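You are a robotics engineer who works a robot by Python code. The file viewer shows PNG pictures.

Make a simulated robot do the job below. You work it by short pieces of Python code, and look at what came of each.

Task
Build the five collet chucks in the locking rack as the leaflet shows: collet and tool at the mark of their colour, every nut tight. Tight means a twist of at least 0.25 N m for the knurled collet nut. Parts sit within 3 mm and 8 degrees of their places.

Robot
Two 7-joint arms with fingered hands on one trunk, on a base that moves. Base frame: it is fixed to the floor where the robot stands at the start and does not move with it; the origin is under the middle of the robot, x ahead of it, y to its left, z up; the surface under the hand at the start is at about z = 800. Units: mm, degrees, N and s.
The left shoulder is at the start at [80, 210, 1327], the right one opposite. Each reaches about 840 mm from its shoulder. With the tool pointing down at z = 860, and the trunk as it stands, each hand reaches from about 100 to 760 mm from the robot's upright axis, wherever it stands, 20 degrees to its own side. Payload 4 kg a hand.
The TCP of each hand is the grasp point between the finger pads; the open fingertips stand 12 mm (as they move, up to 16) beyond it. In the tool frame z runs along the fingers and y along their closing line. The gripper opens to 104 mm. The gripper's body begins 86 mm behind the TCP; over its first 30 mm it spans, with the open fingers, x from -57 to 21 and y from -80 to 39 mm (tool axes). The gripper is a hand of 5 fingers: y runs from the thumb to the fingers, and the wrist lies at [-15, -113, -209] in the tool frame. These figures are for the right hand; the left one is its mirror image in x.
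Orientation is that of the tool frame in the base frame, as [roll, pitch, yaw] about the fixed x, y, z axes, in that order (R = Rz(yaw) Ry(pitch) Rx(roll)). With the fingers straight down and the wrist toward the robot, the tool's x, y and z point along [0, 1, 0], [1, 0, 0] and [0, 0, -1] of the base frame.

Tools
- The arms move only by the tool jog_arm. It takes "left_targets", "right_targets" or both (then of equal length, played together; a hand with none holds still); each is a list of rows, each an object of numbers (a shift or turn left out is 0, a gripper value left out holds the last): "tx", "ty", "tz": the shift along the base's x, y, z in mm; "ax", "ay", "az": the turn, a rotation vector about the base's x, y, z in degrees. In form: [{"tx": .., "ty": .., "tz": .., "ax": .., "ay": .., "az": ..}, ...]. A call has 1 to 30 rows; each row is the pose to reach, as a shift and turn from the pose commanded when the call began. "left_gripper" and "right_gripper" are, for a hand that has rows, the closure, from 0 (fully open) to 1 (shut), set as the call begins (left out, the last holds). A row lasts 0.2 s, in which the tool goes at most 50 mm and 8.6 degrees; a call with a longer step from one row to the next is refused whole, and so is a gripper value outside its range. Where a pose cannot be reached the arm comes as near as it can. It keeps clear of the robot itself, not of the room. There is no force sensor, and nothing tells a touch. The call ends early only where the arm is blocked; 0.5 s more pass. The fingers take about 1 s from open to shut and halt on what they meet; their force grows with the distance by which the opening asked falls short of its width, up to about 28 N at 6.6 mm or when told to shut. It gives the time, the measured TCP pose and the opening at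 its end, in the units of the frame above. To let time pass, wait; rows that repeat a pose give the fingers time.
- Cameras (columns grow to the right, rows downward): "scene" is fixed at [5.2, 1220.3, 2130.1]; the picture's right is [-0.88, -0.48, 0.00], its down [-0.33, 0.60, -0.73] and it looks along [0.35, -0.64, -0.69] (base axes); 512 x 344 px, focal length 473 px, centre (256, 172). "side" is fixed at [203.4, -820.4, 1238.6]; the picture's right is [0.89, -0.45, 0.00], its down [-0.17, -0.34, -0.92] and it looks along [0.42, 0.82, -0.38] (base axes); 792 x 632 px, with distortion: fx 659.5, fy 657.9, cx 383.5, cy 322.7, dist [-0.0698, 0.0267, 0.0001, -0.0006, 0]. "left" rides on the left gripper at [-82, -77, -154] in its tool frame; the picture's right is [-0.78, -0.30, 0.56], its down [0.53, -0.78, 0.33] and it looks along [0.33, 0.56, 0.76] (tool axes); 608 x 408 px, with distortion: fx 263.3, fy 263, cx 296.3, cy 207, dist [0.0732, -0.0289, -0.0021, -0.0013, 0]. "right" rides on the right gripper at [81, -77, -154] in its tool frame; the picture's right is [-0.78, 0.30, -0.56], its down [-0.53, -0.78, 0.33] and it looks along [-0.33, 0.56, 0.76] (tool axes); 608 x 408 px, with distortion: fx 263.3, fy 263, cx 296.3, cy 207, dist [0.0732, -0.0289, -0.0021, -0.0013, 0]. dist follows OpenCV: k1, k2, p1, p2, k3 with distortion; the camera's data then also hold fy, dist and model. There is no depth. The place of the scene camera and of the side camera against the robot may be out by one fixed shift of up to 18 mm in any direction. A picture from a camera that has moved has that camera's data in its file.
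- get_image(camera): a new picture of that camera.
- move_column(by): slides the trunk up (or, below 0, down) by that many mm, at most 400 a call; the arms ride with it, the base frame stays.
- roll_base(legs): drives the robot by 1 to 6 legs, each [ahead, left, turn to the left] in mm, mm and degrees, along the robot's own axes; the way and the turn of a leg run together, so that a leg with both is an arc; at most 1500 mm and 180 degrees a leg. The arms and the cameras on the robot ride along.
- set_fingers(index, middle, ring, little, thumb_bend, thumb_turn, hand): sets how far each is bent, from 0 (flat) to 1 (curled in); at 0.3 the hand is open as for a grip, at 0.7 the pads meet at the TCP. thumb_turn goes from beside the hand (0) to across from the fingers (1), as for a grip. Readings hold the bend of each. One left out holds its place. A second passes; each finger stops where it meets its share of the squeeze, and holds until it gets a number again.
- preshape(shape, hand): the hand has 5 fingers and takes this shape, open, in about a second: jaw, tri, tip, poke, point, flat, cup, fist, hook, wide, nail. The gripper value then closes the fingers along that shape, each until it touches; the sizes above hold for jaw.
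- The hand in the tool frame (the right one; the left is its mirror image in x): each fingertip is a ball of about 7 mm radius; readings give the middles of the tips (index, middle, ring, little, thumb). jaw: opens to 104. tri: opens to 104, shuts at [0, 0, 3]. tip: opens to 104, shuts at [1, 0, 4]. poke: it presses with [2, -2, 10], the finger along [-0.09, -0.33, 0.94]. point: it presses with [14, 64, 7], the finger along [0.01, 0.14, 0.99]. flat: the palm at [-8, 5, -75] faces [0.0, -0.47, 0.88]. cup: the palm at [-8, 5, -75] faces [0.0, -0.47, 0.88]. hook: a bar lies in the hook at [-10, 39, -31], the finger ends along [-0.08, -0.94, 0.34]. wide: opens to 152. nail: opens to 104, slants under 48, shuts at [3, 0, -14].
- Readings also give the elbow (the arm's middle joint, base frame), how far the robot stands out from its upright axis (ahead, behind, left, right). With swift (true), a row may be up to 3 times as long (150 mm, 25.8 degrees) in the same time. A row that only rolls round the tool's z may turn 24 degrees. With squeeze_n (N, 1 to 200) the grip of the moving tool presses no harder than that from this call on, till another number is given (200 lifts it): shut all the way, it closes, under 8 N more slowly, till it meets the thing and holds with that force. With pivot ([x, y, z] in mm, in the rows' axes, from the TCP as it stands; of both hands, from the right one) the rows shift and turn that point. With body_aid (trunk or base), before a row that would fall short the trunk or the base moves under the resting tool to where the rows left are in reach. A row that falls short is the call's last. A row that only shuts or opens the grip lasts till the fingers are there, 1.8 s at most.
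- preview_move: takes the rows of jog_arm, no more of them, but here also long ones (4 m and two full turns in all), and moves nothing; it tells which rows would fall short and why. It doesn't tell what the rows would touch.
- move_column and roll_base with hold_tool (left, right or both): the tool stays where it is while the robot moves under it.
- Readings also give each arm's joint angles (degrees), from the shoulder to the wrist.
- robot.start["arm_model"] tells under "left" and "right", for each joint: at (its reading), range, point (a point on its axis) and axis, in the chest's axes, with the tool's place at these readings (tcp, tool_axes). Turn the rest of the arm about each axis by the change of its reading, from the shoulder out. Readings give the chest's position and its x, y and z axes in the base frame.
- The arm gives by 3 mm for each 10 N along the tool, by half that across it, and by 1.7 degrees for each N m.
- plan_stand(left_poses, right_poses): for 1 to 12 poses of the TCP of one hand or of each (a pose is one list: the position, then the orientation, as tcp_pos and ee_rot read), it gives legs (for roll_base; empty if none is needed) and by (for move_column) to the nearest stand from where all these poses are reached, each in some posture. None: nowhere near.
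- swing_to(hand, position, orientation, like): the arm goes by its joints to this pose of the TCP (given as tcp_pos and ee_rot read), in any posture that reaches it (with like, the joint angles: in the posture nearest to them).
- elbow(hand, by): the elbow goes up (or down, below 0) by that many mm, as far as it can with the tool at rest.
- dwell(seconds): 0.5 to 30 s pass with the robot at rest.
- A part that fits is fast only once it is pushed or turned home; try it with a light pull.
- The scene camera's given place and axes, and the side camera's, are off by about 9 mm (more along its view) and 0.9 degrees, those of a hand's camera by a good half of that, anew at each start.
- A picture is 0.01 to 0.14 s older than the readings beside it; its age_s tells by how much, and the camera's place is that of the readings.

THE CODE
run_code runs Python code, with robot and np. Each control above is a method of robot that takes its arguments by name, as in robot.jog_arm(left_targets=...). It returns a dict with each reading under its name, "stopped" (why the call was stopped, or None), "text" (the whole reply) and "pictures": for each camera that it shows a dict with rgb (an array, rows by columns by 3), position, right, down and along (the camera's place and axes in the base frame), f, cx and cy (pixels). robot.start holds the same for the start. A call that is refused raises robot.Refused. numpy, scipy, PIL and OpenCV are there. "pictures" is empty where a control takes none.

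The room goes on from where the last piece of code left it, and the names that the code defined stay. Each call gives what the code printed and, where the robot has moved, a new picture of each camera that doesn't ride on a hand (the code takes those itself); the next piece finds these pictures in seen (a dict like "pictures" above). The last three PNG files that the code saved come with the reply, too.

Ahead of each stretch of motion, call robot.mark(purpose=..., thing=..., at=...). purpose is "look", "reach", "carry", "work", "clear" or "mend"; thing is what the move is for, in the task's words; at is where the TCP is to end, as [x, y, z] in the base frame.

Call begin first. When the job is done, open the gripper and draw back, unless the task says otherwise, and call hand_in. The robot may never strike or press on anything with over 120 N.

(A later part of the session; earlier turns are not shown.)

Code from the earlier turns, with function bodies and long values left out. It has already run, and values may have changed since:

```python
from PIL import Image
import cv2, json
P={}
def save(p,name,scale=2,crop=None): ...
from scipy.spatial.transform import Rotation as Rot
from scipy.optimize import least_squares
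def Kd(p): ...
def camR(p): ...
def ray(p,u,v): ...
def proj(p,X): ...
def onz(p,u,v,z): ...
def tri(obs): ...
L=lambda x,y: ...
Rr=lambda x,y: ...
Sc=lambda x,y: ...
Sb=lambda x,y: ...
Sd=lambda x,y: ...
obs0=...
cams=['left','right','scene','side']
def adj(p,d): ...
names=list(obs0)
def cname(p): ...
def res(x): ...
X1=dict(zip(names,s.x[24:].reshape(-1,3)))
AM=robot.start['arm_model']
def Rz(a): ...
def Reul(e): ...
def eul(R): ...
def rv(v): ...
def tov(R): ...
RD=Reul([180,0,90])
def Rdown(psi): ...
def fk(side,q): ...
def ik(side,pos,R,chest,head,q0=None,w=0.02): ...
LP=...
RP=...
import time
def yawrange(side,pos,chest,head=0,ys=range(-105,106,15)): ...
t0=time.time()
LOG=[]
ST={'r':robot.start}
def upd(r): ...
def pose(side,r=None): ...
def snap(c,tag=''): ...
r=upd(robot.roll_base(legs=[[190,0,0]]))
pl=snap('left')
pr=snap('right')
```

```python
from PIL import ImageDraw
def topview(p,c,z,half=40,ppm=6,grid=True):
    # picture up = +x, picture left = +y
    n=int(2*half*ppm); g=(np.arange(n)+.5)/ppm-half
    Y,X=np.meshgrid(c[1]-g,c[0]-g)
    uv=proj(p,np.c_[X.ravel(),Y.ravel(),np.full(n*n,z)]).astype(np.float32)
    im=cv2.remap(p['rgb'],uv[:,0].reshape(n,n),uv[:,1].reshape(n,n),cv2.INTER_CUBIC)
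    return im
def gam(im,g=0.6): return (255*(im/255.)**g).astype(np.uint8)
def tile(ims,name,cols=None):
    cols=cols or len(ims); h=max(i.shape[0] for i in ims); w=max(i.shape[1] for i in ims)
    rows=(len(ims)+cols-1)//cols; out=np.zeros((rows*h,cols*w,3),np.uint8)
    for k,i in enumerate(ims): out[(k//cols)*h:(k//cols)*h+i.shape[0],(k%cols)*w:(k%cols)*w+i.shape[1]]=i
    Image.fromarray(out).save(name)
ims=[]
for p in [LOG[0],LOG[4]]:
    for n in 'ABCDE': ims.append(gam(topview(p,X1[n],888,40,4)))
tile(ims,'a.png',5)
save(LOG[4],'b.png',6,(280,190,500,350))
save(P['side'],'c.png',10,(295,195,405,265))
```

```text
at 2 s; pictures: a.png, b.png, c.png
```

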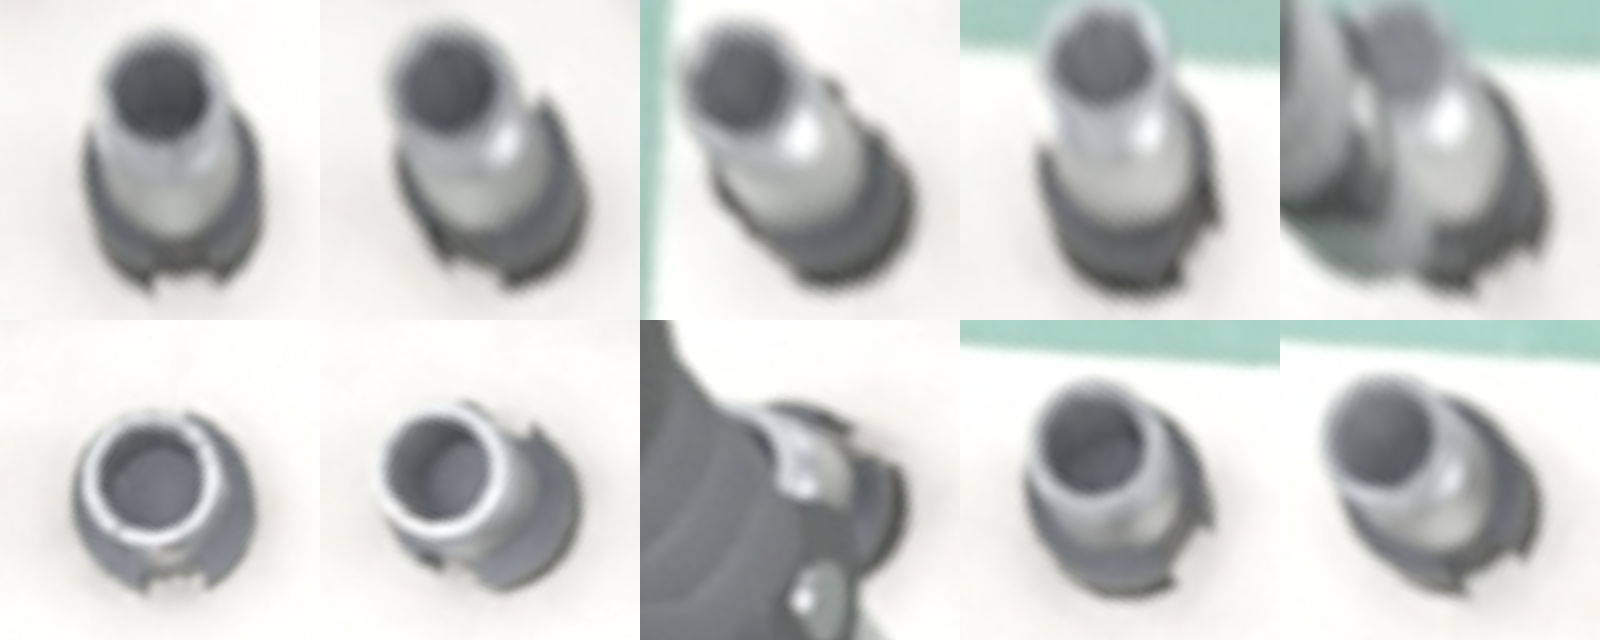

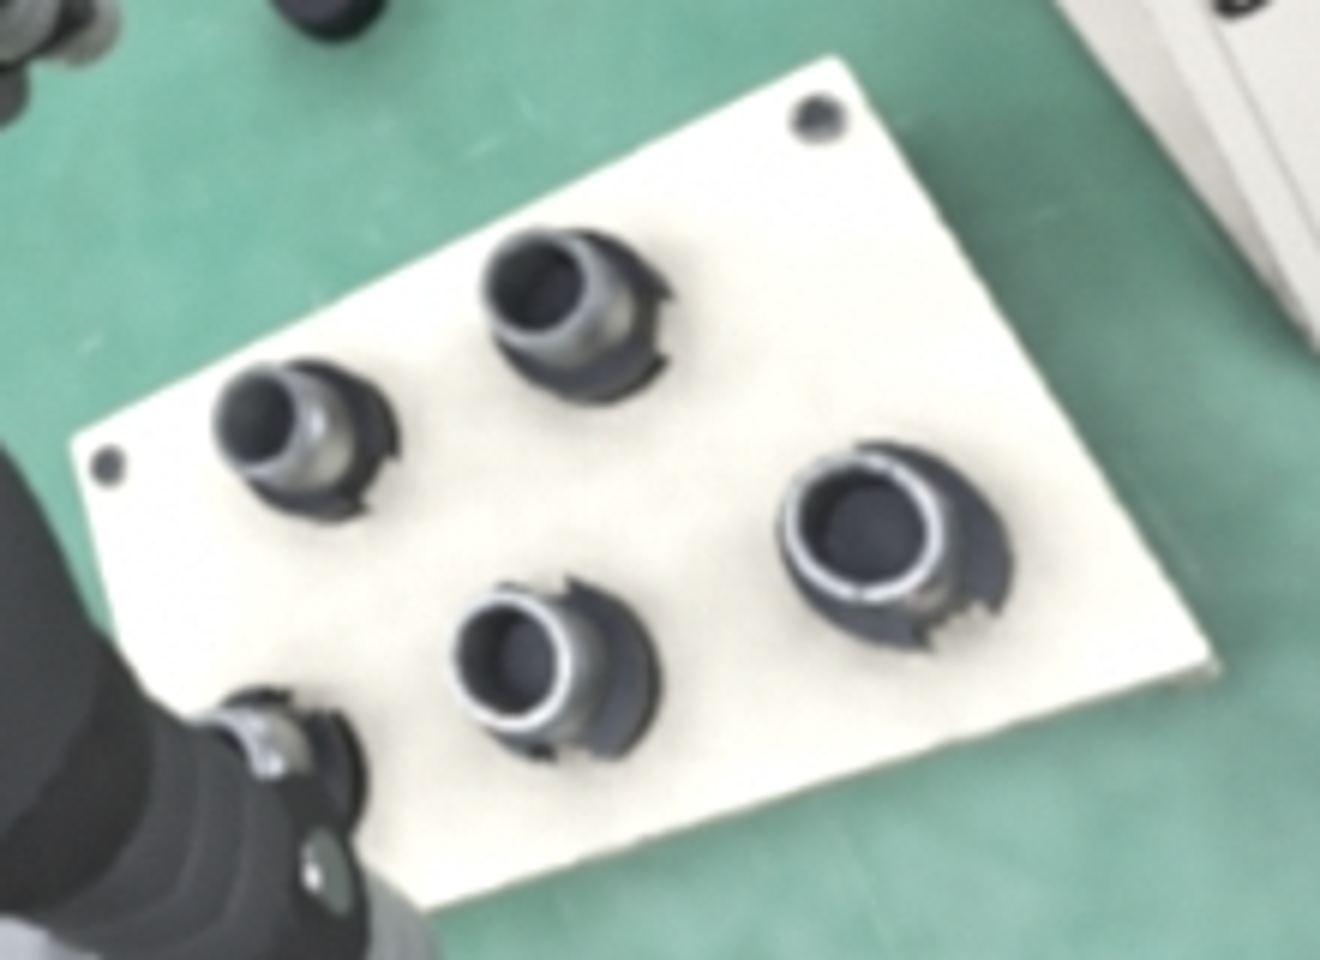

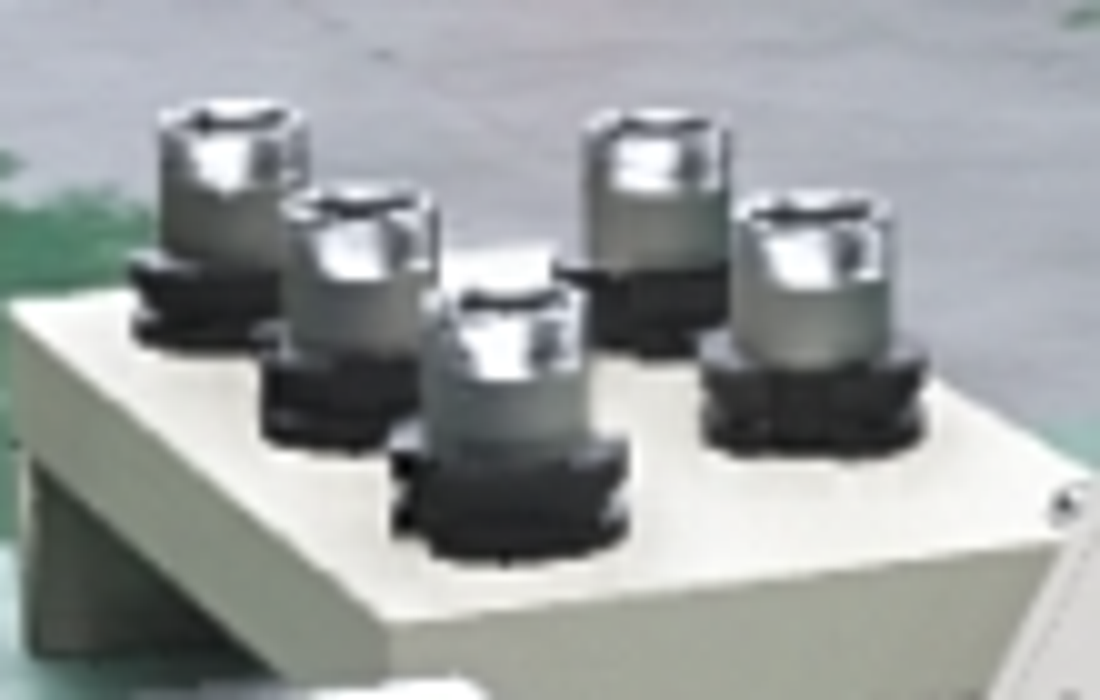

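```python
from scipy.spatial.transform import Slerp
CMD={}
def resync(side): CMD[side]=pose(side)
resync('left');resync('right')
def mkpath(p0,R0,wps,step=45,astep=7.5,rad=30,ease=True):
    pts=[np.array(p0,float)]+[np.array(w[0],float) for w in wps]
    Rs=[R0]
    for w in wps: Rs.append(Rs[-1] if w[1] is None else w[1])
    # dense polyline with rounded corners; u = waypoint parameter
    dense=[(0.,pts[0])]
    for i in range(1,len(pts)):
        a,b=pts[i-1],pts[i]
        if i<len(pts)-1:
            c=pts[i+1]; la=np.linalg.norm(b-a); lc=np.linalg.norm(c-b)
            r=min(rad,la*.45,lc*.45); fa=r/max(la,1e-6); fc=r/max(lc,1e-6)
            s=b+(a-b)*fa; e=b+(c-b)*fc; u0,p0_=dense[-1]
            for t in np.linspace(0,1,30)[1:]: dense.append((u0+(i-fa-u0)*t,p0_+(s-p0_)*t))
            for t in np.linspace(0,1,12)[1:]: dense.append((i-fa+(fa+fc)*t,(1-t)**2*s+2*t*(1-t)*b+t*t*e))
        else:
            u0,p0_=dense[-1]
            for t in np.linspace(0,1,30)[1:]: dense.append((u0+(i-u0)*t,p0_+(b-p0_)*t))
    U=np.clip([d[0] for d in dense],0,len(pts)-1); Pp=np.array([d[1] for d in dense])
    sl=Slerp(np.arange(len(pts)),Rot.from_matrix(np.array(Rs))); RR=sl(U)
    da=np.degrees((RR[1:]*RR[:-1].inv()).magnitude()); dp=np.linalg.norm(np.diff(Pp,axis=0),axis=1)
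    S=np.r_[0,np.cumsum(np.maximum(np.maximum(dp/step,da/astep),1e-9))]
    T=S[-1]
    if ease and T>1.5:
        n=int(np.ceil(T+1.0)); w=np.ones(n); w[0]=.55; w[-1]=.45; ss=np.cumsum(w)/w.sum()*T
    else:
        n=max(1,int(np.ceil(T-1e-6))); ss=np.arange(1,n+1)/n*T
    out=[]
    for s in ss:
        out.append((np.array([np.interp(s,S,Pp[:,k]) for k in range(3)]),sl(np.interp(s,S,U)).as_matrix()))
    return out
def torows(side,path):
    p0,R0=CMD[side]; rows=[]
    for p,R in path:
        d=p-p0; a=tov(R@R0.T)
        rows.append(dict(tx=float(d[0]),ty=float(d[1]),tz=float(d[2]),ax=float(a[0]),ay=float(a[1]),az=float(a[2])))
    return rows
def brief(side):
    r=ST['r']; p,R=pose(side)
    print(side,'t',r['t'],'pos',p,'rot',r[side+'_ee_rot'],'err',p-CMD[side][0],np.round(tov(R@CMD[side][1].T),1),'open',r[side+'_opening'],'elbow',r[side+'_elbow'],'q',r[side+'_joint angles'])
def play(paths,grips={},quiet=False,**kw):
    n=max(len(p) for p in paths.values())
    paths={s:p+[p[-1]]*(n-len(p)) for s,p in paths.items()}
    for k in range(0,n,30):
        a=dict(kw)
        for s,p in paths.items():
            a[s+'_targets']=torows(s,p[k:k+30])
            if k==0 and grips.get(s) is not None: a[s+'_gripper']=float(grips[s])
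        r=upd(robot.jog_arm(**a))
        for s,p in paths.items(): CMD[s]=p[k:k+30][-1]
        if r.get('stopped'):
            print(r['text'][:600])
            for s in paths: resync(s)
            break
    if not quiet:
        for s in paths: brief(s)
    return r
def go(side,wps,grip=None,step=45,astep=7.5,rad=30,ease=True,**kw):
    return play({side:mkpath(*CMD[side],wps,step,astep,rad,ease)},{side:grip},**kw)
def pv(side,wps,**kw):
    path=mkpath(*CMD[side],wps,**kw)
    if len(path)>30: path=[path[int(i)] for i in np.linspace(0,len(path)-1,30)]
    r=robot.preview_move(**{side+'_targets':torows(side,path)}); print(r['text'][:900]); return r
def grip(side,g,**kw): return play({side:[CMD[side]]},{side:g},**kw)
pv('left',[([680,303,990],Rdown(0))])
robot.mark(purpose='reach',thing='chuck body',at=[680,303,908])
r=upd(robot.preshape(shape='tri',hand='left'));print(r['left_fingertips'],r['left_bend'],r['left_opening'])
r=go('left',[([680,303,990],Rdown(0))],grip=0.4)
print(r['left_fingertips'],r['left_bend'])
p=snap('left');print(p['id']);save(p,'l.png')
```

```text
every row is in reach
left fingertips at the last pose, as now bent (base frame): [[736.0, 297.0, 989.0], [737.0, 314.0, 987.0], [738.0, 331.0, 991.0], [735.0, 346.0, 1010.0], [619.0, 303.0, 989.0]]
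[[-7.4, 59.0, 2.3], [8.7, 59.0, 4.3], [25.5, -7.3, -53.4], [37.4, -9.1, -55.4], [0.3, -59.1, 2.5]] [0.31, 0.3, 0.94, 0.92, 0.3, 0.97] 102.0
left t 4.8 pos [681.2 302.4 990. ] rot [-179.8, -0.1, 90.1] err [ 1.2 -0.6  0. ] [0.1 0.2 0.1] open 62.1 elbow [325.5, 237.2, 1034.0] q [24.9, 16.8, -6.2, 103.0, 12.8, -84.2, -15.7]
[[-9.0, 38.1, 3.8], [9.1, 38.1, 4.3], [25.6, -6.5, -55.3], [36.9, -8.7, -61.5], [0.1, -39.2, 3.4]] [0.46, 0.46, 0.95, 0.96, 0.46, 1.0]
6
at 5 s; pictures: scene, side, l.png
```

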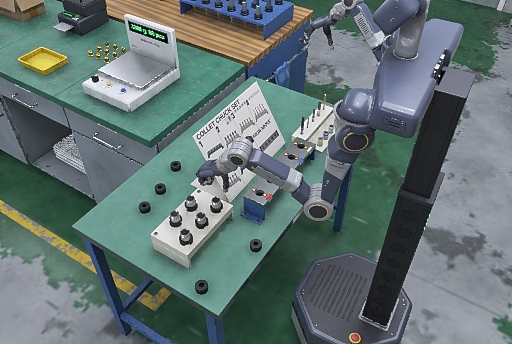

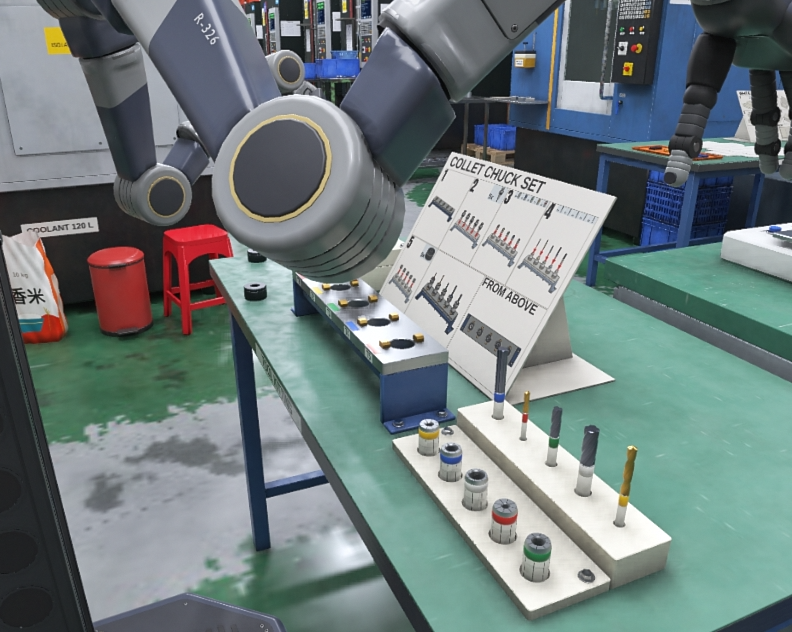

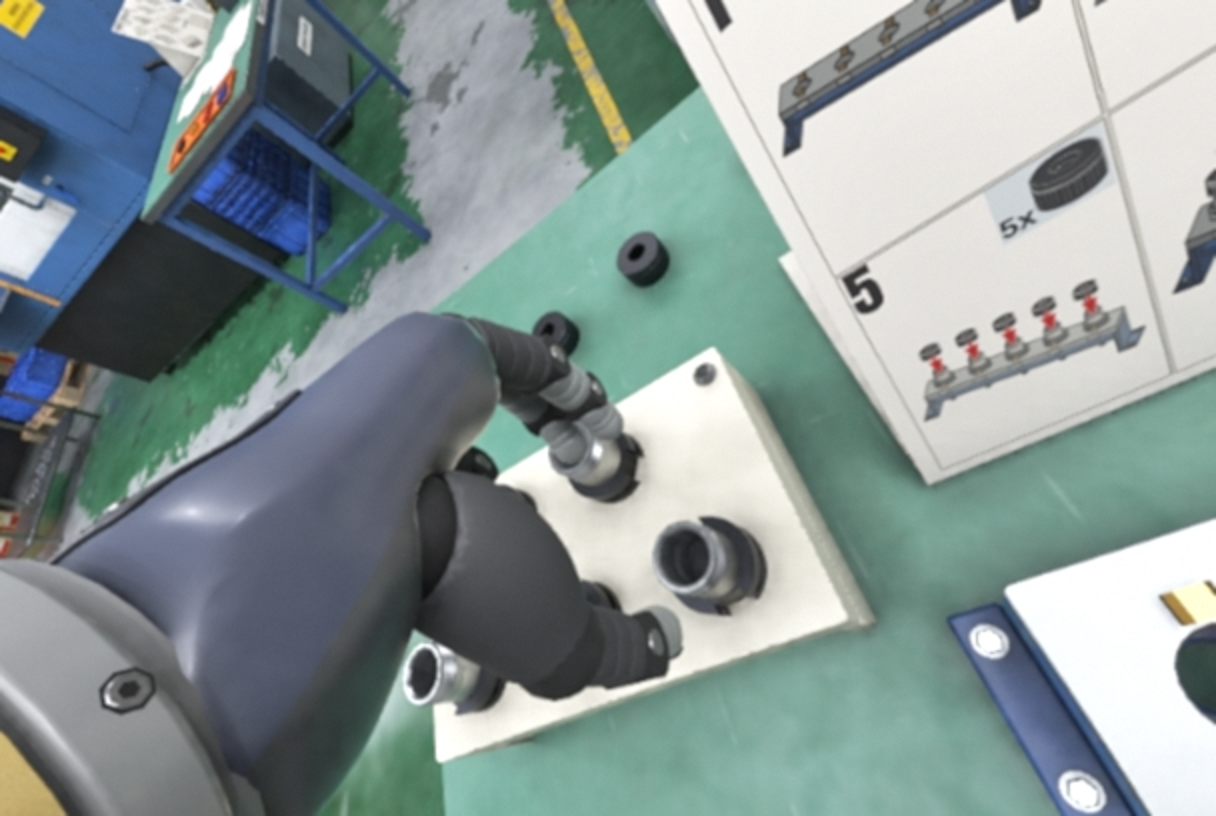

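```python
save(LOG[6],'a.png',10,(300,230,410,330))
def handmask(p):
    m=np.full(p['rgb'].shape[:2],255,np.uint8)
    if p['cam'] not in('left','right'): return m
    poly=np.array([(0,270),(30,272),(140,195),(200,150),(245,152),(290,172),(318,205),(312,232),(275,240),(300,290),(345,298),(362,365),(335,375),(290,360),(210,322),(170,408),(0,408)])
    if p['cam']=='right': poly=np.c_[600-poly[:,0],poly[:,1]]; poly[poly[:,0]>=600,0]=608
    cv2.fillPoly(m,[poly.astype(np.int32)],0); return m
sift=cv2.SIFT_create(nfeatures=3000,contrastThreshold=0.015)
def feats(p):
    if 'kp' not in p:
        g=cv2.cvtColor(p['rgb'],cv2.COLOR_RGB2GRAY)
        kp,de=sift.detectAndCompute(g,handmask(p)); p['kp']=np.array([k.pt for k in kp])-0.25;p['ks']=np.array([k.size for k in kp]);p['de']=de
    return p['kp'],p['de']
def undist(p,uv):
    K,d=Kd(p); n=cv2.undistortPointsIter(np.array(uv,float).reshape(-1,1,2),K,d,None,None,(3,50,1e-9))[:,0]
    n=np.c_[n,np.ones(len(n))]; return n/np.linalg.norm(n,axis=1)[:,None]
def match(pa,pb,thr=3.):
    ka,da=feats(pa);kb,db=feats(pb)
    ms=cv2.BFMatcher().knnMatch(da,db,k=2); g=[(m.queryIdx,m.trainIdx) for m,n in ms if m.distance<.75*n.distance]
    g=np.array([x for x in g if pa['ks'][x[0]]<9]); 
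    if len(g)==0: return None
    na,nb=undist(pa,ka[g[:,0]]),undist(pb,kb[g[:,1]])
    e=epi(camR(pa),pa['position'],camR(pb),pb['position'],na,nb)
    ok=np.abs(e)<thr; return na[ok],nb[ok]
def epi(Ra,ta,Rb,tb,na,nb):
    a=na@Ra.T;b=nb@Rb.T;t=np.array(tb)-ta;t=t/np.linalg.norm(t)
    c1=np.cross(t,a);c2=np.cross(t,b)
    return 263*np.sum(c1*b,1)/np.sqrt(np.sum(c1**2,1)+np.sum(c2**2,1)+1e-9)
MT={}
for a,b in [(0,4),(0,6),(4,6),(1,5)]:
    MT[a,b]=match(LOG[a],LOG[b]); e=epi(camR(LOG[a]),LOG[a]['position'],camR(LOG[b]),LOG[b]['position'],*MT[a,b]); print(a,b,len(e),np.round([np.median(e),np.median(np.abs(e))],2).tolist())
def f(x):
    r=[];dR=rv(x)
    for a,b in [(0,4),(0,6),(4,6)]:
        r+=list(epi(camR(LOG[a])@dR,LOG[a]['position'],camR(LOG[b])@dR,LOG[b]['position'],*MT[a,b])/.25)
    return np.array(r)
s=least_squares(f,np.zeros(3),loss='cauchy');print(s.x.round(3).tolist(),np.median(np.abs(s.fun))*.25, np.sqrt(np.diag(np.linalg.inv(s.jac.T@s.jac))).round(3).tolist())
for i in (0,4,6):
    p=LOG[i];t,R=pose('left',p['rd']);print((R.T@(p['position']-t)).round(2).tolist(),(R.T@camR(p)).round(4).tolist())
```

```text
0 4 345 [0.34, 0.34]
0 6 265 [0.02, 0.16]
4 6 269 [0.04, 0.16]
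1 5 193 [-0.1, 0.17]
[-0.344, -0.003, -0.604] 0.16655674318830604 [0.036, 0.042, 0.047]
[-81.5, -77.84, -153.43] [[-0.7757, 0.5356, 0.3337], [-0.2958, -0.7757, 0.5575], [0.5574, 0.3338, 0.7602]]
[-80.6, -77.58, -153.77] [[-0.7764, 0.535, 0.333], [-0.2959, -0.776, 0.557], [0.5564, 0.3339, 0.7609]]
[-82.4, -78.28, -153.67] [[-0.775, 0.5363, 0.3344], [-0.2967, -0.7758, 0.5568], [0.558, 0.3323, 0.7604]]
at 5 s; pictures: a.png
```

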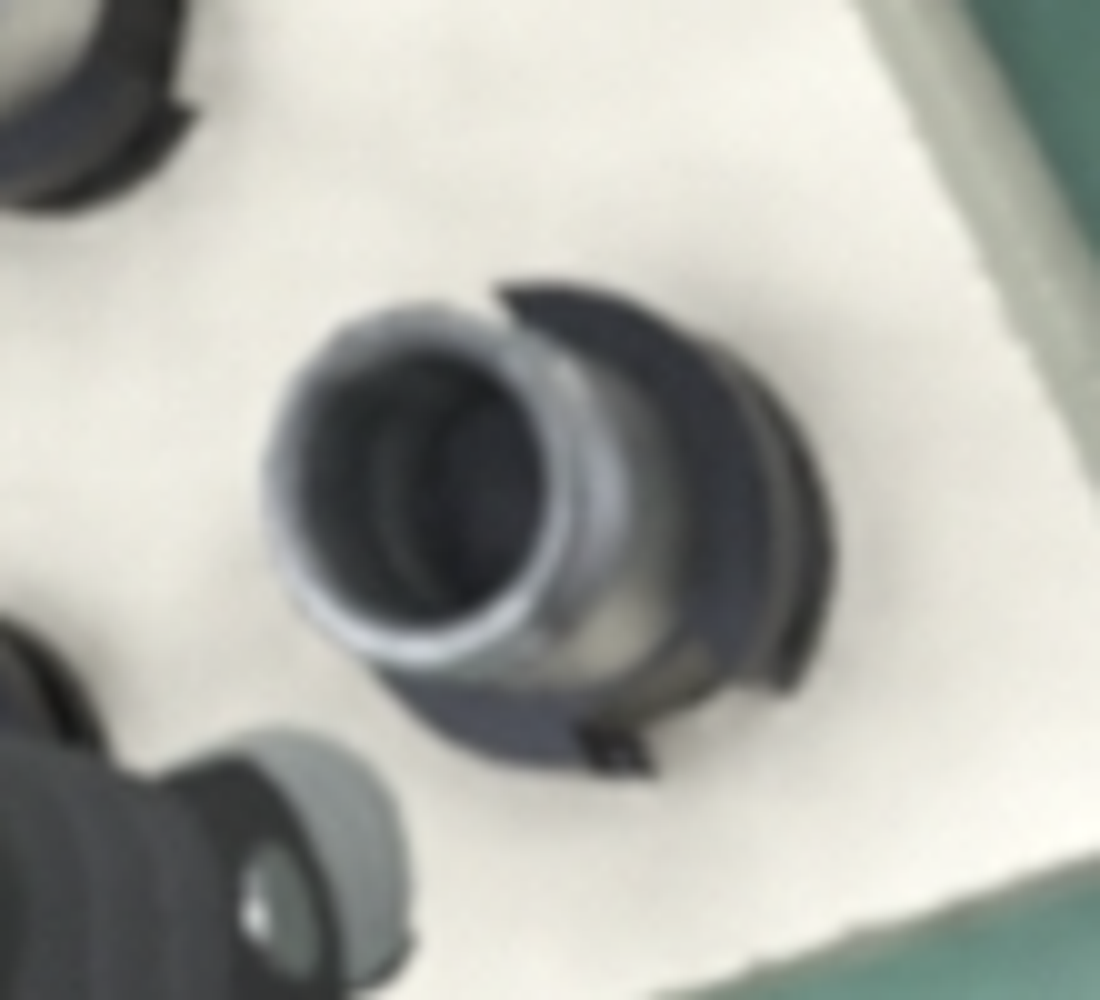

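```python
from scipy.ndimage import map_coordinates, gaussian_filter
TH={}; PRI={}; BL={}
def par(k,v,s=None):
    if k not in TH:
        TH[k]=np.array(v,float)
        PRI[k]=(np.array(v,float),np.ones(len(v))*(100. if s is None else np.array(s,float)))
    return k
for c in ('left','right'): par('he_'+c,np.zeros(6),[3.5,3.5,3.5,.5,.5,.5])
for c in ('scene','side'): par('he_'+c,np.zeros(6),[12,12,12,.8,.8,.8])
MOUNT={'left':(np.array([-81.5,-77.4,-153.7]),None),'right':(np.array([81.3,-77.4,-153.7]),None)}
def camkeys(p):
    if p['cam'] in('left','right'): return ['he_'+p['cam'],par('pp%d'%p['id'],np.zeros(6),[.5,.5,.5,.06,.06,.06])]
    return ['he_'+p['cam']]
def cam(p,T=None):
    T=T or TH
    if 'R0' not in p: p['R0']=camR(p);p['K'],p['D']=Kd(p)
    d=T['he_'+p['cam']]; R=p['R0']@rv(d[3:]); t=p['position']+p['R0']@d[:3]
    k='pp%d'%p['id']
    if k in T: e=T[k]; R=rv(e[3:])@R; t=t+e[:3]
    return R,t
def prj(p,X,T=None,Rt=None):
    R,t=Rt or cam(p,T); K,d=p['K'],p['D']; Xc=(np.atleast_2d(X)-t)@R
    x=Xc[:,0]/Xc[:,2]; y=Xc[:,1]/Xc[:,2]; r2=x*x+y*y
    k=1+d[0]*r2+d[1]*r2*r2
    out=np.c_[K[0,0]*(x*k+2*d[2]*x*y+d[3]*(r2+2*x*x))+K[0,2],K[1,1]*(y*k+d[2]*(r2+2*y*y)+2*d[3]*x*y)+K[1,2]]
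    out[(Xc[:,2]<5)|(r2>3.2)]=-999
    return out
def C(p):
    R,t=cam(p); q={k:p[k] for k in p if k in('rgb','f','fy','cx','cy','dist','cam','id')}; q['position']=t;q['right'],q['down'],q['along']=R.T; return q
def solve(free=None,it=6,show=False,blocks=None):
    bl=[b for k,b in BL.items() if (blocks is None or blocks(k)) and (free is None or any(x in free for x in b[0]))]
    keys=sorted({k for b in bl for k in b[0] if free is None or k in free}); off={};n=0
    for k in keys: off[k]=n;n+=len(TH[k])
    for _ in range(it):
        H=np.zeros((n,n));g=np.zeros(n);tot=[]
        for ks,f in bl:
            r=f(TH); 
            if len(r)==0: continue
            w=1/(1+(r/2)**2); J=[];idx=[]
            for k in ks:
                if k not in off: continue
                for j in range(len(TH[k])):
                    if PRI[k][1][j]<1e-3: continue
                    TH[k][j]+=1e-3; J.append((f(TH)-r)/1e-3); TH[k][j]-=1e-3; idx.append(off[k]+j)
            if not J: continue
            J=np.array(J).T; H[np.ix_(idx,idx)]+=J.T@(J*w[:,None]); g[idx]+=J.T@(w*r); tot.append(r)
        for k in keys:
            m,s=PRI[k]; i=np.arange(off[k],off[k]+len(m)); H[i,i]+=1/s**2; g[i]+=(TH[k]-m)/s**2
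        d=-np.linalg.solve(H,g)
        for k in keys: TH[k]+=d[off[k]:off[k]+len(TH[k])]
        if np.abs(d).max()<.01: break
    Cv=np.sqrt(np.diag(np.linalg.inv(H))); SD.update({k:Cv[off[k]:off[k]+len(TH[k])] for k in keys})
    if show: print('median res',np.median(np.abs(np.concatenate(tot))).round(2),'n',n,'last step',np.abs(d).max().round(3))
SD={}
def show(*ks):
    for k in ks: print(k,np.round(TH[k],2).tolist(),'+-',np.round(SD.get(k,0),2).tolist())
def addepi(a,b,nmax=120):
    pa,pb=LOG[a],LOG[b]; m=match(pa,pb)
    if m is None or len(m[0])<15: return 0
    i=np.random.RandomState(0).permutation(len(m[0]))[:nmax]; na,nb=m[0][i],m[1][i]
    def f(T):
        Ra,ta=cam(pa,T);Rb,tb=cam(pb,T); return epi(Ra,ta,Rb,tb,na,nb)/.35
    BL['epi',a,b]=(list(dict.fromkeys(camkeys(pa)+camkeys(pb))),f); return len(na)
def addpt(p,name,u,v,sig=.6,X=None):
    if name not in TH: par(name,X)
    uv=np.array([u,v]); BL['pt',p['id'],name]=(camkeys(p)+[name],lambda T:(prj(p,T[name],T)[0]-uv)/sig)
CUR={}
def curve(name,keys,fn): CUR[name]=(keys,fn)      # fn(T,t)->Nx3 , t in 0..1
def fimg(p):
    if 'fl' not in p: p['fl']=[gaussian_filter(p['rgb'][...,c].astype(float),.5) for c in range(3)]
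    return p['fl']
def addedge(p,name,w=2.5,n=40,t=None,pol=0,sig=.5,gmin=6,mask=True,vis=None):
    keys,fn=CUR[name]; ck=camkeys(p); t=(np.arange(n)+.5)/n if t is None else np.array(t)
    X=fn(TH,t); a=prj(p,X); b=prj(p,fn(TH,t+1e-4)); tg=b-a; tg/=np.linalg.norm(tg,axis=1)[:,None]+1e-12; nr=np.c_[tg[:,1],-tg[:,0]]
    Hh,W=p['rgb'].shape[:2]; ok=(a[:,0]>4)&(a[:,0]<W-5)&(a[:,1]>4)&(a[:,1]<Hh-5)
    if vis is not None: ok&=vis(X,cam(p)[1],t)
    if mask is not False:
        m=handmask(p) if mask is True else mask
        ok&=m[np.clip(a[:,1].astype(int),0,Hh-1),np.clip(a[:,0].astype(int),0,W-1)]>0
    s=np.arange(-w-.5,w+.51,.25); S=a[:,None]+nr[:,None]*s[None,:,None]
    I=np.stack([map_coordinates(c,[S[...,1],S[...,0]],order=3,mode='nearest') for c in fimg(p)],-1)
    dI=(I[:,4:]-I[:,:-4]); G=np.linalg.norm(dI,axis=2)/1.732; ss=s[2:-2]
    if pol: G=G*(np.sign(dI.sum(2))==pol)
    j=G.argmax(1); ok&=(j>0)&(j<len(ss)-1)&(G.max(1)>gmin); j=np.clip(j,1,len(ss)-2); ii=np.arange(len(j))
    g0,g1,g2=G[ii,j-1],G[ii,j],G[ii,j+1]; o=ss[j]+.25*np.clip(.5*(g0-g2)/(g0-2*g1+g2-1e-9),-1,1)
    m=(a+nr*o[:,None])[ok]; nr=nr[ok]; t=t[ok]
    p.setdefault('edges',{})[name]=m
    if ok.sum()<3: BL.pop(('e',p['id'],name),None); return 0
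    BL['e',p['id'],name]=(ck+keys,lambda T:np.sum((prj(p,fn(T,t),T)-m)*nr,1)/sig)
    return int(ok.sum())
def overlay(p,names,crop=None,scale=4,pts=True,extra=[],g=1):
    Hh,W=p['rgb'].shape[:2]; crop=tuple(int(c) for c in (crop or (0,0,W,Hh)))
    im=Image.fromarray(gam(p['rgb'],g)).crop(crop); im=np.array(im.resize((int(im.width*scale),int(im.height*scale)),Image.BICUBIC))
    tf=lambda a:((a-crop[:2]+.5)*scale-.5)
    for X in [CUR[nm][1](TH,np.linspace(0,1,60)) for nm in names]+list(extra):
        a=prj(p,X); a=a[a[:,0]>-900]
        if len(a)>1: cv2.polylines(im,[(tf(a)*16).astype(np.int32)],False,(255,0,255),1,cv2.LINE_AA,4)
    if pts:
        for nm in names:
            for q in p.get('edges',{}).get(nm,[]): cv2.circle(im,tuple((tf(q)*16).astype(int)),24,(0,255,0),-1,cv2.LINE_AA,4)
    return im
def around(p,X,h):
    a=prj(p,X)[0]; return (a[0]-h,a[1]-h,a[0]+h,a[1]+h)
def circ(c,r,t=None,R=None):
    t=np.linspace(0,1,60) if t is None else t; d=np.c_[r*np.cos(2*np.pi*t),r*np.sin(2*np.pi*t),0*t]
    return np.array(c)+(d if R is None else d@R.T)
def out(im,name): Image.fromarray(im).save(name)
for a,b in [(0,4),(0,6),(4,6),(1,5)]: addepi(a,b)
for n in names:
    for p,u,v in obs0[n]: addpt(p,'p_'+n,u,v,.8,X1[n])
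def pt2(i,n,x,y,sig=.8): addpt(LOG[i],'p_'+n,x/2-.5,y/2-.5,sig)
for n,x,y in [('A',846,555),('B',731,598),('D',738,474),('E',646,522),('n4',745,310),('n5',667,371),('standBR',839,399),('standFR',966,602),('rackBL',1078,578)]: pt2(4,n,x,y)
for n,x,y in [('A',684,558),('C',424,672),('n4',637,251),('standBR',714,348),('rackBL',1006,586)]: pt2(6,n,x,y)
for n,x,y in [('cw',66,734),('cr',158,771),('cg',239,802),('leafFoot',213,254),('tableBR',610,345),('blockBR',394,638),('blockFR',343,726),('ttg',191,583),('ttw',276,621),('tty',354,659),('ttr',101,541)]: pt2(5,n,x,y)
t0=time.time();solve(show=True);print(time.time()-t0)
show('he_left','he_right','he_side','he_scene','pp0','pp4','pp6',*['p_'+n for n in ['A','B','C','D','E','h0','h1','h2','standBR','rackBL','rackBR','cy','cg','n1','n4']])
```

```text
median res 0.23 n 180 last step 0.027
1.8211705684661865
he_left [-1.4, 0.02, 1.99, -0.33, -0.06, -0.44] +- [2.97, 2.74, 2.83, 0.16, 0.18, 0.19]
he_right [2.01, 0.57, -1.89, -0.35, -0.03, -0.56] +- [2.88, 2.89, 2.82, 0.23, 0.3, 0.23]
he_side [-4.16, 11.47, 5.53, -0.04, -0.51, 0.13] +- [4.15, 5.21, 4.13, 0.28, 0.21, 0.33]
he_scene [6.05, 1.02, 9.61, -0.21, -0.37, -0.41] +- [8.51, 8.65, 7.71, 0.27, 0.26, 0.27]
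pp0 [-0.07, 0.22, 0.26, 0.02, -0.02, 0.01] +- [0.45, 0.45, 0.46, 0.04, 0.04, 0.04]
pp4 [-0.3, -0.37, -0.2, 0.02, 0.05, -0.03] +- [0.4, 0.42, 0.45, 0.04, 0.04, 0.04]
pp6 [0.4, 0.18, -0.08, -0.04, -0.03, 0.03] +- [0.45, 0.46, 0.45, 0.04, 0.04, 0.04]
p_A [674.05, 303.84, 920.03] +- [2.88, 3.09, 3.34]
p_B [679.34, 386.75, 920.5] +- [3.04, 3.2, 3.59]
p_C [684.26, 470.97, 921.01] +- [3.11, 3.49, 3.61]
p_D [756.33, 339.91, 921.54] +- [3.13, 3.19, 3.6]
p_E [759.97, 425.64, 920.59] +- [3.25, 3.4, 3.9]
p_h0 [576.15, 165.02, 881.6] +- [2.87, 3.13, 3.11]
p_h1 [571.22, 86.9, 881.83] +- [2.81, 3.11, 2.99]
p_h2 [566.16, 9.78, 880.92] +- [3.04, 4.08, 3.08]
p_standBR [789.04, 251.59, 876.11] +- [3.54, 3.12, 4.51]
p_rackBL [621.94, 204.66, 880.58] +- [2.8, 3.05, 3.16]
p_rackBR [598.83, -189.44, 879.09] +- [3.19, 4.18, 3.41]
p_cy [523.91, -273.4, 841.0] +- [2.94, 3.66, 3.28]
p_cg [512.01, -479.43, 839.58] +- [2.98, 3.56, 3.44]
p_n1 [499.36, 331.53, 820.21] +- [3.02, 3.39, 3.63]
p_n4 [955.55, 273.19, 819.51] +- [4.76, 3.31, 5.21]
at 5 s; pictures: none, as the robot has not moved
```

```python
def sph(c,r,eye,t=None):
    d=np.array(c)-eye; D=np.linalg.norm(d); d/=D; u=np.cross(d,[0,0,1.]);u/=np.linalg.norm(u); v=np.cross(d,u)
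    return circ(c-d*r*r/D,r*np.sqrt(1-r*r/D/D),t,np.c_[u,v,d])
def tips(p,side=None):
    side=side or p['cam']; t,R=pose(side,p['rd']); return np.array(p['rd'][side+'_fingertips'])@R.T+t
ims=[]
for i in (6,4):
    p=LOG[i]; T=tips(p); e=cam(p)[1]
    ims.append(overlay(p,[],(255,170,365,380),5,extra=[sph(T[k],7,e) for k in (0,1,4)]))
tile(ims,'a.png')
p=LOG[5];T=tips(p);e=cam(p)[1]
out(overlay(p,[],(235,160,345,370),5,extra=[sph(T[k],7,e) for k in (0,1,2,3,4)]),'b.png')
p=LOG[3];T=tips(p,'right');e=cam(p)[1]
out(overlay(p,[],(420,80,690,230),5,extra=[sph(T[k],7,e) for k in (0,1,2,3,4)]),'c.png')
```

```text
at 5 s; pictures: a.png, b.png, c.png
```

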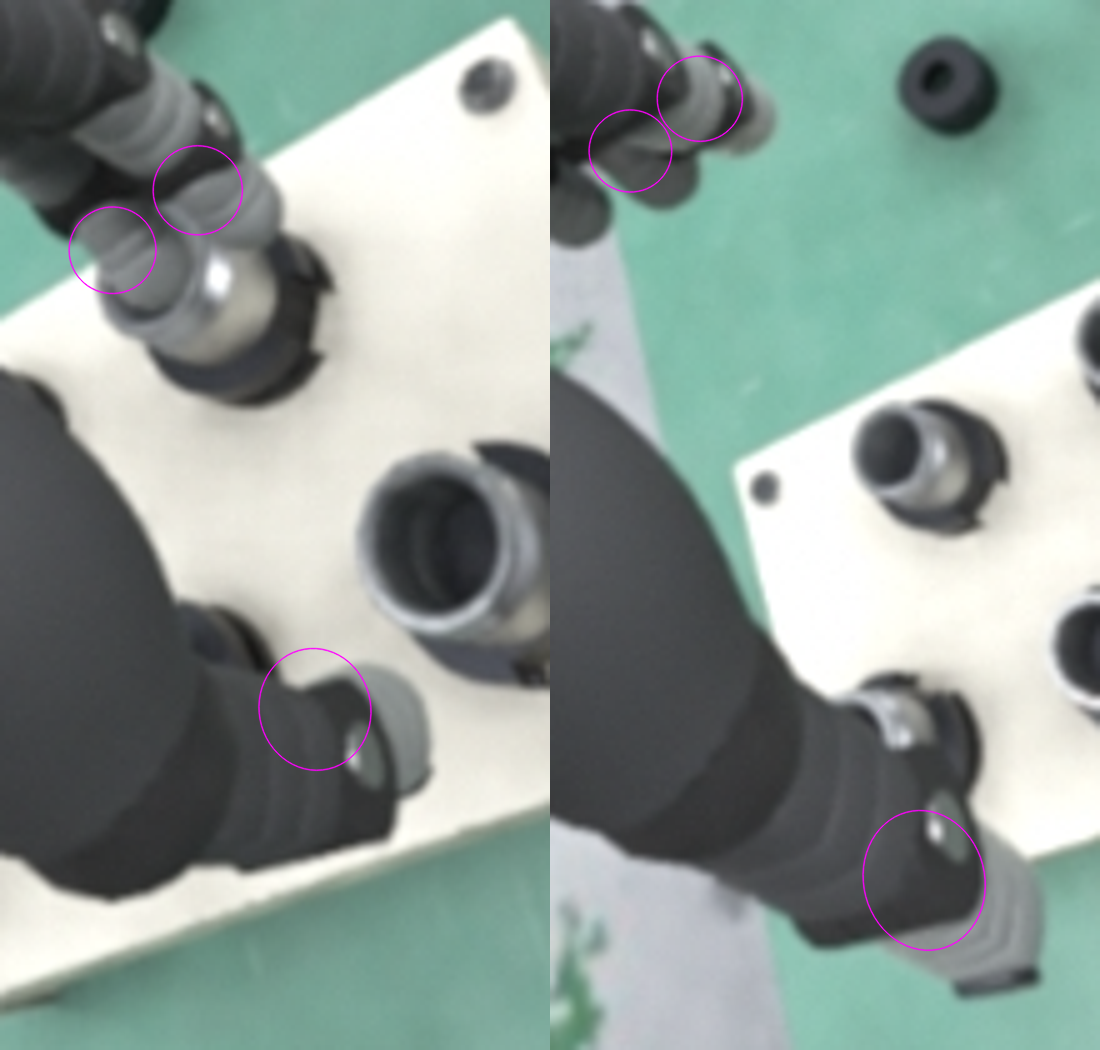

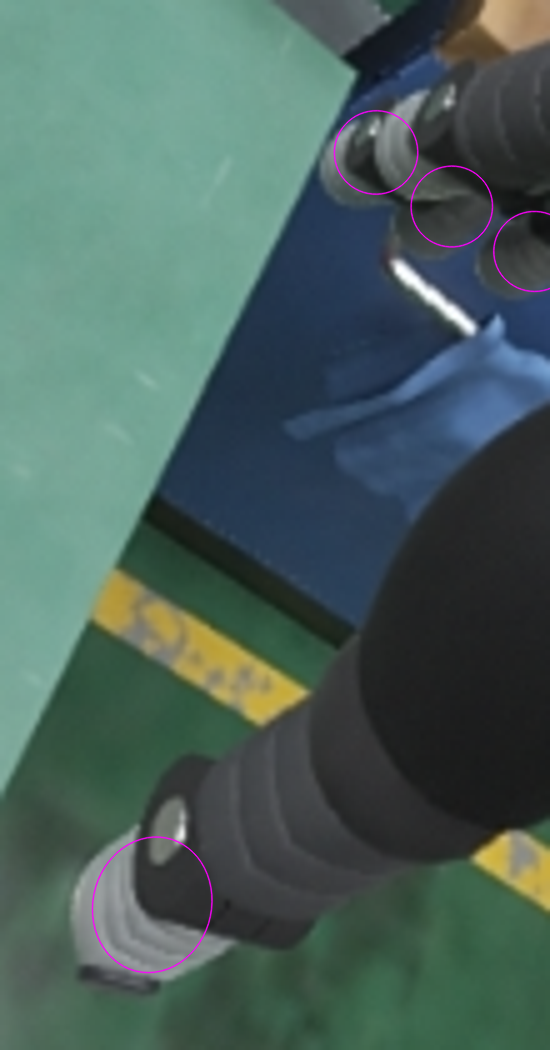

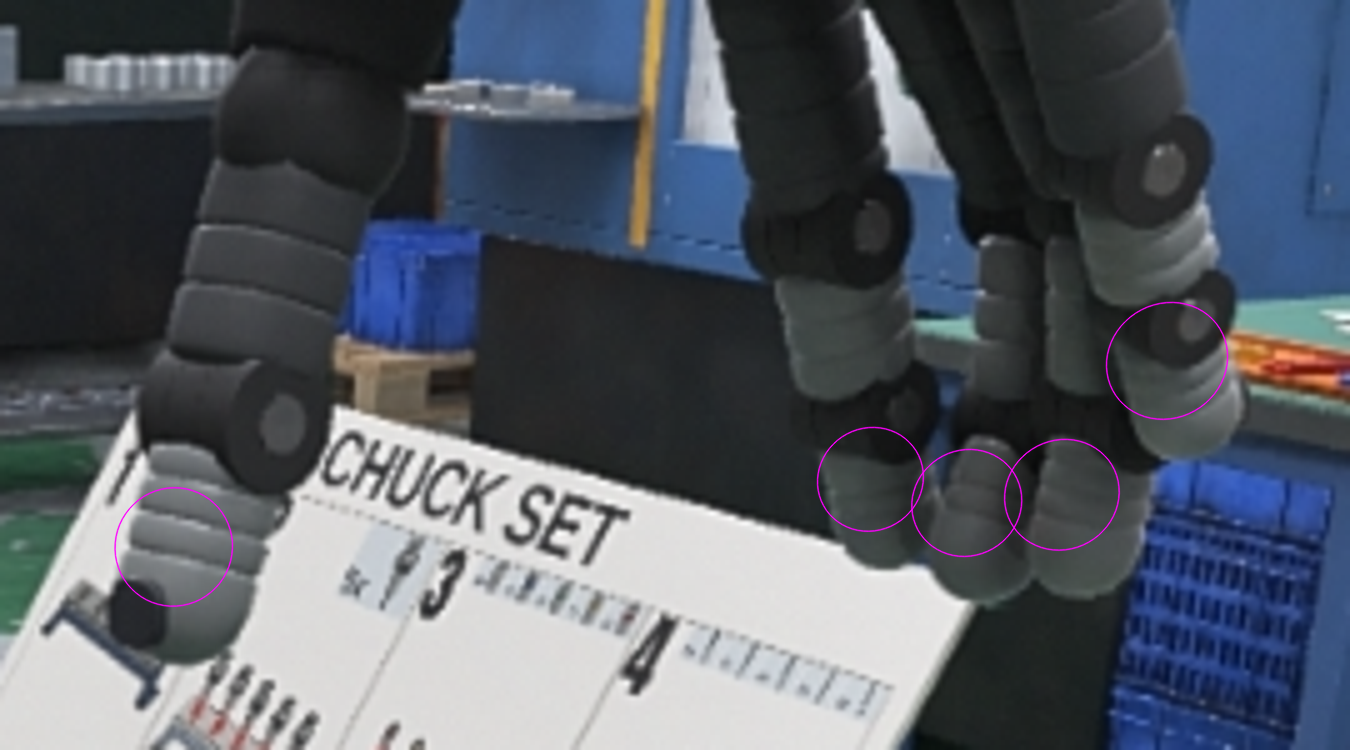

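```python
def addtip(p,side,k,u,v,sig=1.2):
    X=tips(p,side)[k]; uv=np.array([u,v]); ck=camkeys(p)
    BL['tip',p['id'],side,k]=(ck,lambda T:(prj(p,X,T)[0]-uv)/sig)
z=lambda x,y,o,s=5:(o[0]+x/s-.5,o[1]+y/s-.5)
for k,(x,y) in {0:(238,207),1:(145,268),4:(374,728)}.items(): addtip(LOG[6],'left',k,*z(x,y,(255,170)),1.2 if k<4 else 1.6)
for k,(x,y) in {0:(733-550,114),1:(660-550,168),2:(574-550,207)}.items(): addtip(LOG[4],'left',k,*z(x,y,(255,170)))
addtip(LOG[4],'left',4,*z(982-550,912,(255,170)),2)
for k,(x,y) in {0:(360,165),1:(434,218),2:(515,258),4:(133,917)}.items(): addtip(LOG[5],'right',k,*z(x,y,(235,160)),1.2 if k<4 else 2)
for k,(x,y) in {0:(886,516),1:(982,548),2:(1086,543),3:(1184,402),4:(190,604)}.items(): addtip(LOG[3],'right',k,*z(x,y,(420,80)),1.5)
solve(show=True)
show('he_left','he_right','he_side','he_scene',*['p_'+n for n in ['A','B','C','D','E','h0','h1','h2','standBR','rackBL','rackBR','cy','cg','n1','n4']])
# body model
par('bd',[920,13,16,23,16,46],[5,1,1,1,.5,1.5])  # ztop, rbore, rnose, rflange, hflange, total height
for n,a in zip('ABCDE',[4,-25,-45,50,32]): par('b'+n,[*TH['p_'+n][:2],a],[20,20,20])
TH['bd'][0]=TH['p_A'][2]
def bodycurves(n):
    k='b'+n
    curve(k+'_bore',[k,'bd'],lambda T,t:circ([*T[k][:2],T['bd'][0]],T['bd'][1],t))
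    curve(k+'_top',[k,'bd'],lambda T,t:circ([*T[k][:2],T['bd'][0]],T['bd'][2],t))
    curve(k+'_ft',[k,'bd'],lambda T,t:circ([*T[k][:2],T['bd'][0]-T['bd'][5]+T['bd'][4]],T['bd'][3],t))
    curve(k+'_fb',[k,'bd'],lambda T,t:circ([*T[k][:2],T['bd'][0]-T['bd'][5]],T['bd'][3],t))
for n in 'ABCDE': bodycurves(n)
ims=[overlay(LOG[i],['b'+n+s for s in('_bore','_top','_ft','_fb')],around(LOG[i],TH['p_'+n]-[0,0,20],40),6) for i,n in [(6,'A'),(6,'C'),(4,'A'),(4,'B'),(4,'D'),(0,'A')]]
tile(ims,'a.png',3)
```

```text
median res 0.24 n 180 last step 0.008
he_left [-7.2, -2.33, 2.81, -0.28, -0.09, -0.31] +- [0.82, 0.82, 1.46, 0.15, 0.16, 0.15]
he_right [5.36, -1.17, -5.09, -0.24, -0.31, -0.21] +- [1.23, 1.15, 1.32, 0.22, 0.24, 0.17]
he_side [-7.73, 5.18, 7.22, -0.09, -0.24, 0.09] +- [1.29, 1.58, 2.11, 0.12, 0.09, 0.23]
he_scene [-3.09, 1.42, 3.3, -0.14, -0.22, -0.28] +- [7.55, 8.06, 6.94, 0.25, 0.23, 0.21]
p_A [678.25, 307.6, 923.64] +- [1.07, 1.07, 2.11]
p_B [683.8, 390.55, 923.98] +- [1.33, 1.39, 2.33]
p_C [688.96, 474.98, 924.49] +- [1.34, 2.01, 2.17]
p_D [760.65, 343.48, 925.19] +- [1.58, 1.35, 2.34]
p_E [764.62, 429.29, 924.1] +- [1.7, 1.82, 2.6]
p_h0 [579.86, 169.12, 885.25] +- [1.24, 1.34, 1.97]
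p_h1 [574.72, 91.16, 885.54] +- [1.18, 1.4, 1.8]
p_h2 [569.08, 13.54, 884.88] +- [1.78, 3.04, 1.98]
p_standBR [793.01, 255.18, 879.85] +- [2.34, 1.09, 3.6]
p_rackBL [625.93, 208.64, 884.14] +- [0.95, 1.03, 1.98]
p_rackBR [601.39, -185.61, 883.27] +- [1.96, 2.7, 2.32]
p_cy [525.66, -269.95, 845.46] +- [1.44, 1.95, 1.92]
p_cg [512.85, -476.2, 844.52] +- [1.28, 1.42, 1.76]
p_n1 [503.65, 335.8, 823.38] +- [1.31, 1.68, 2.52]
p_n4 [959.34, 276.5, 823.52] +- [3.9, 1.43, 4.25]
at 5 s; pictures: a.png
```

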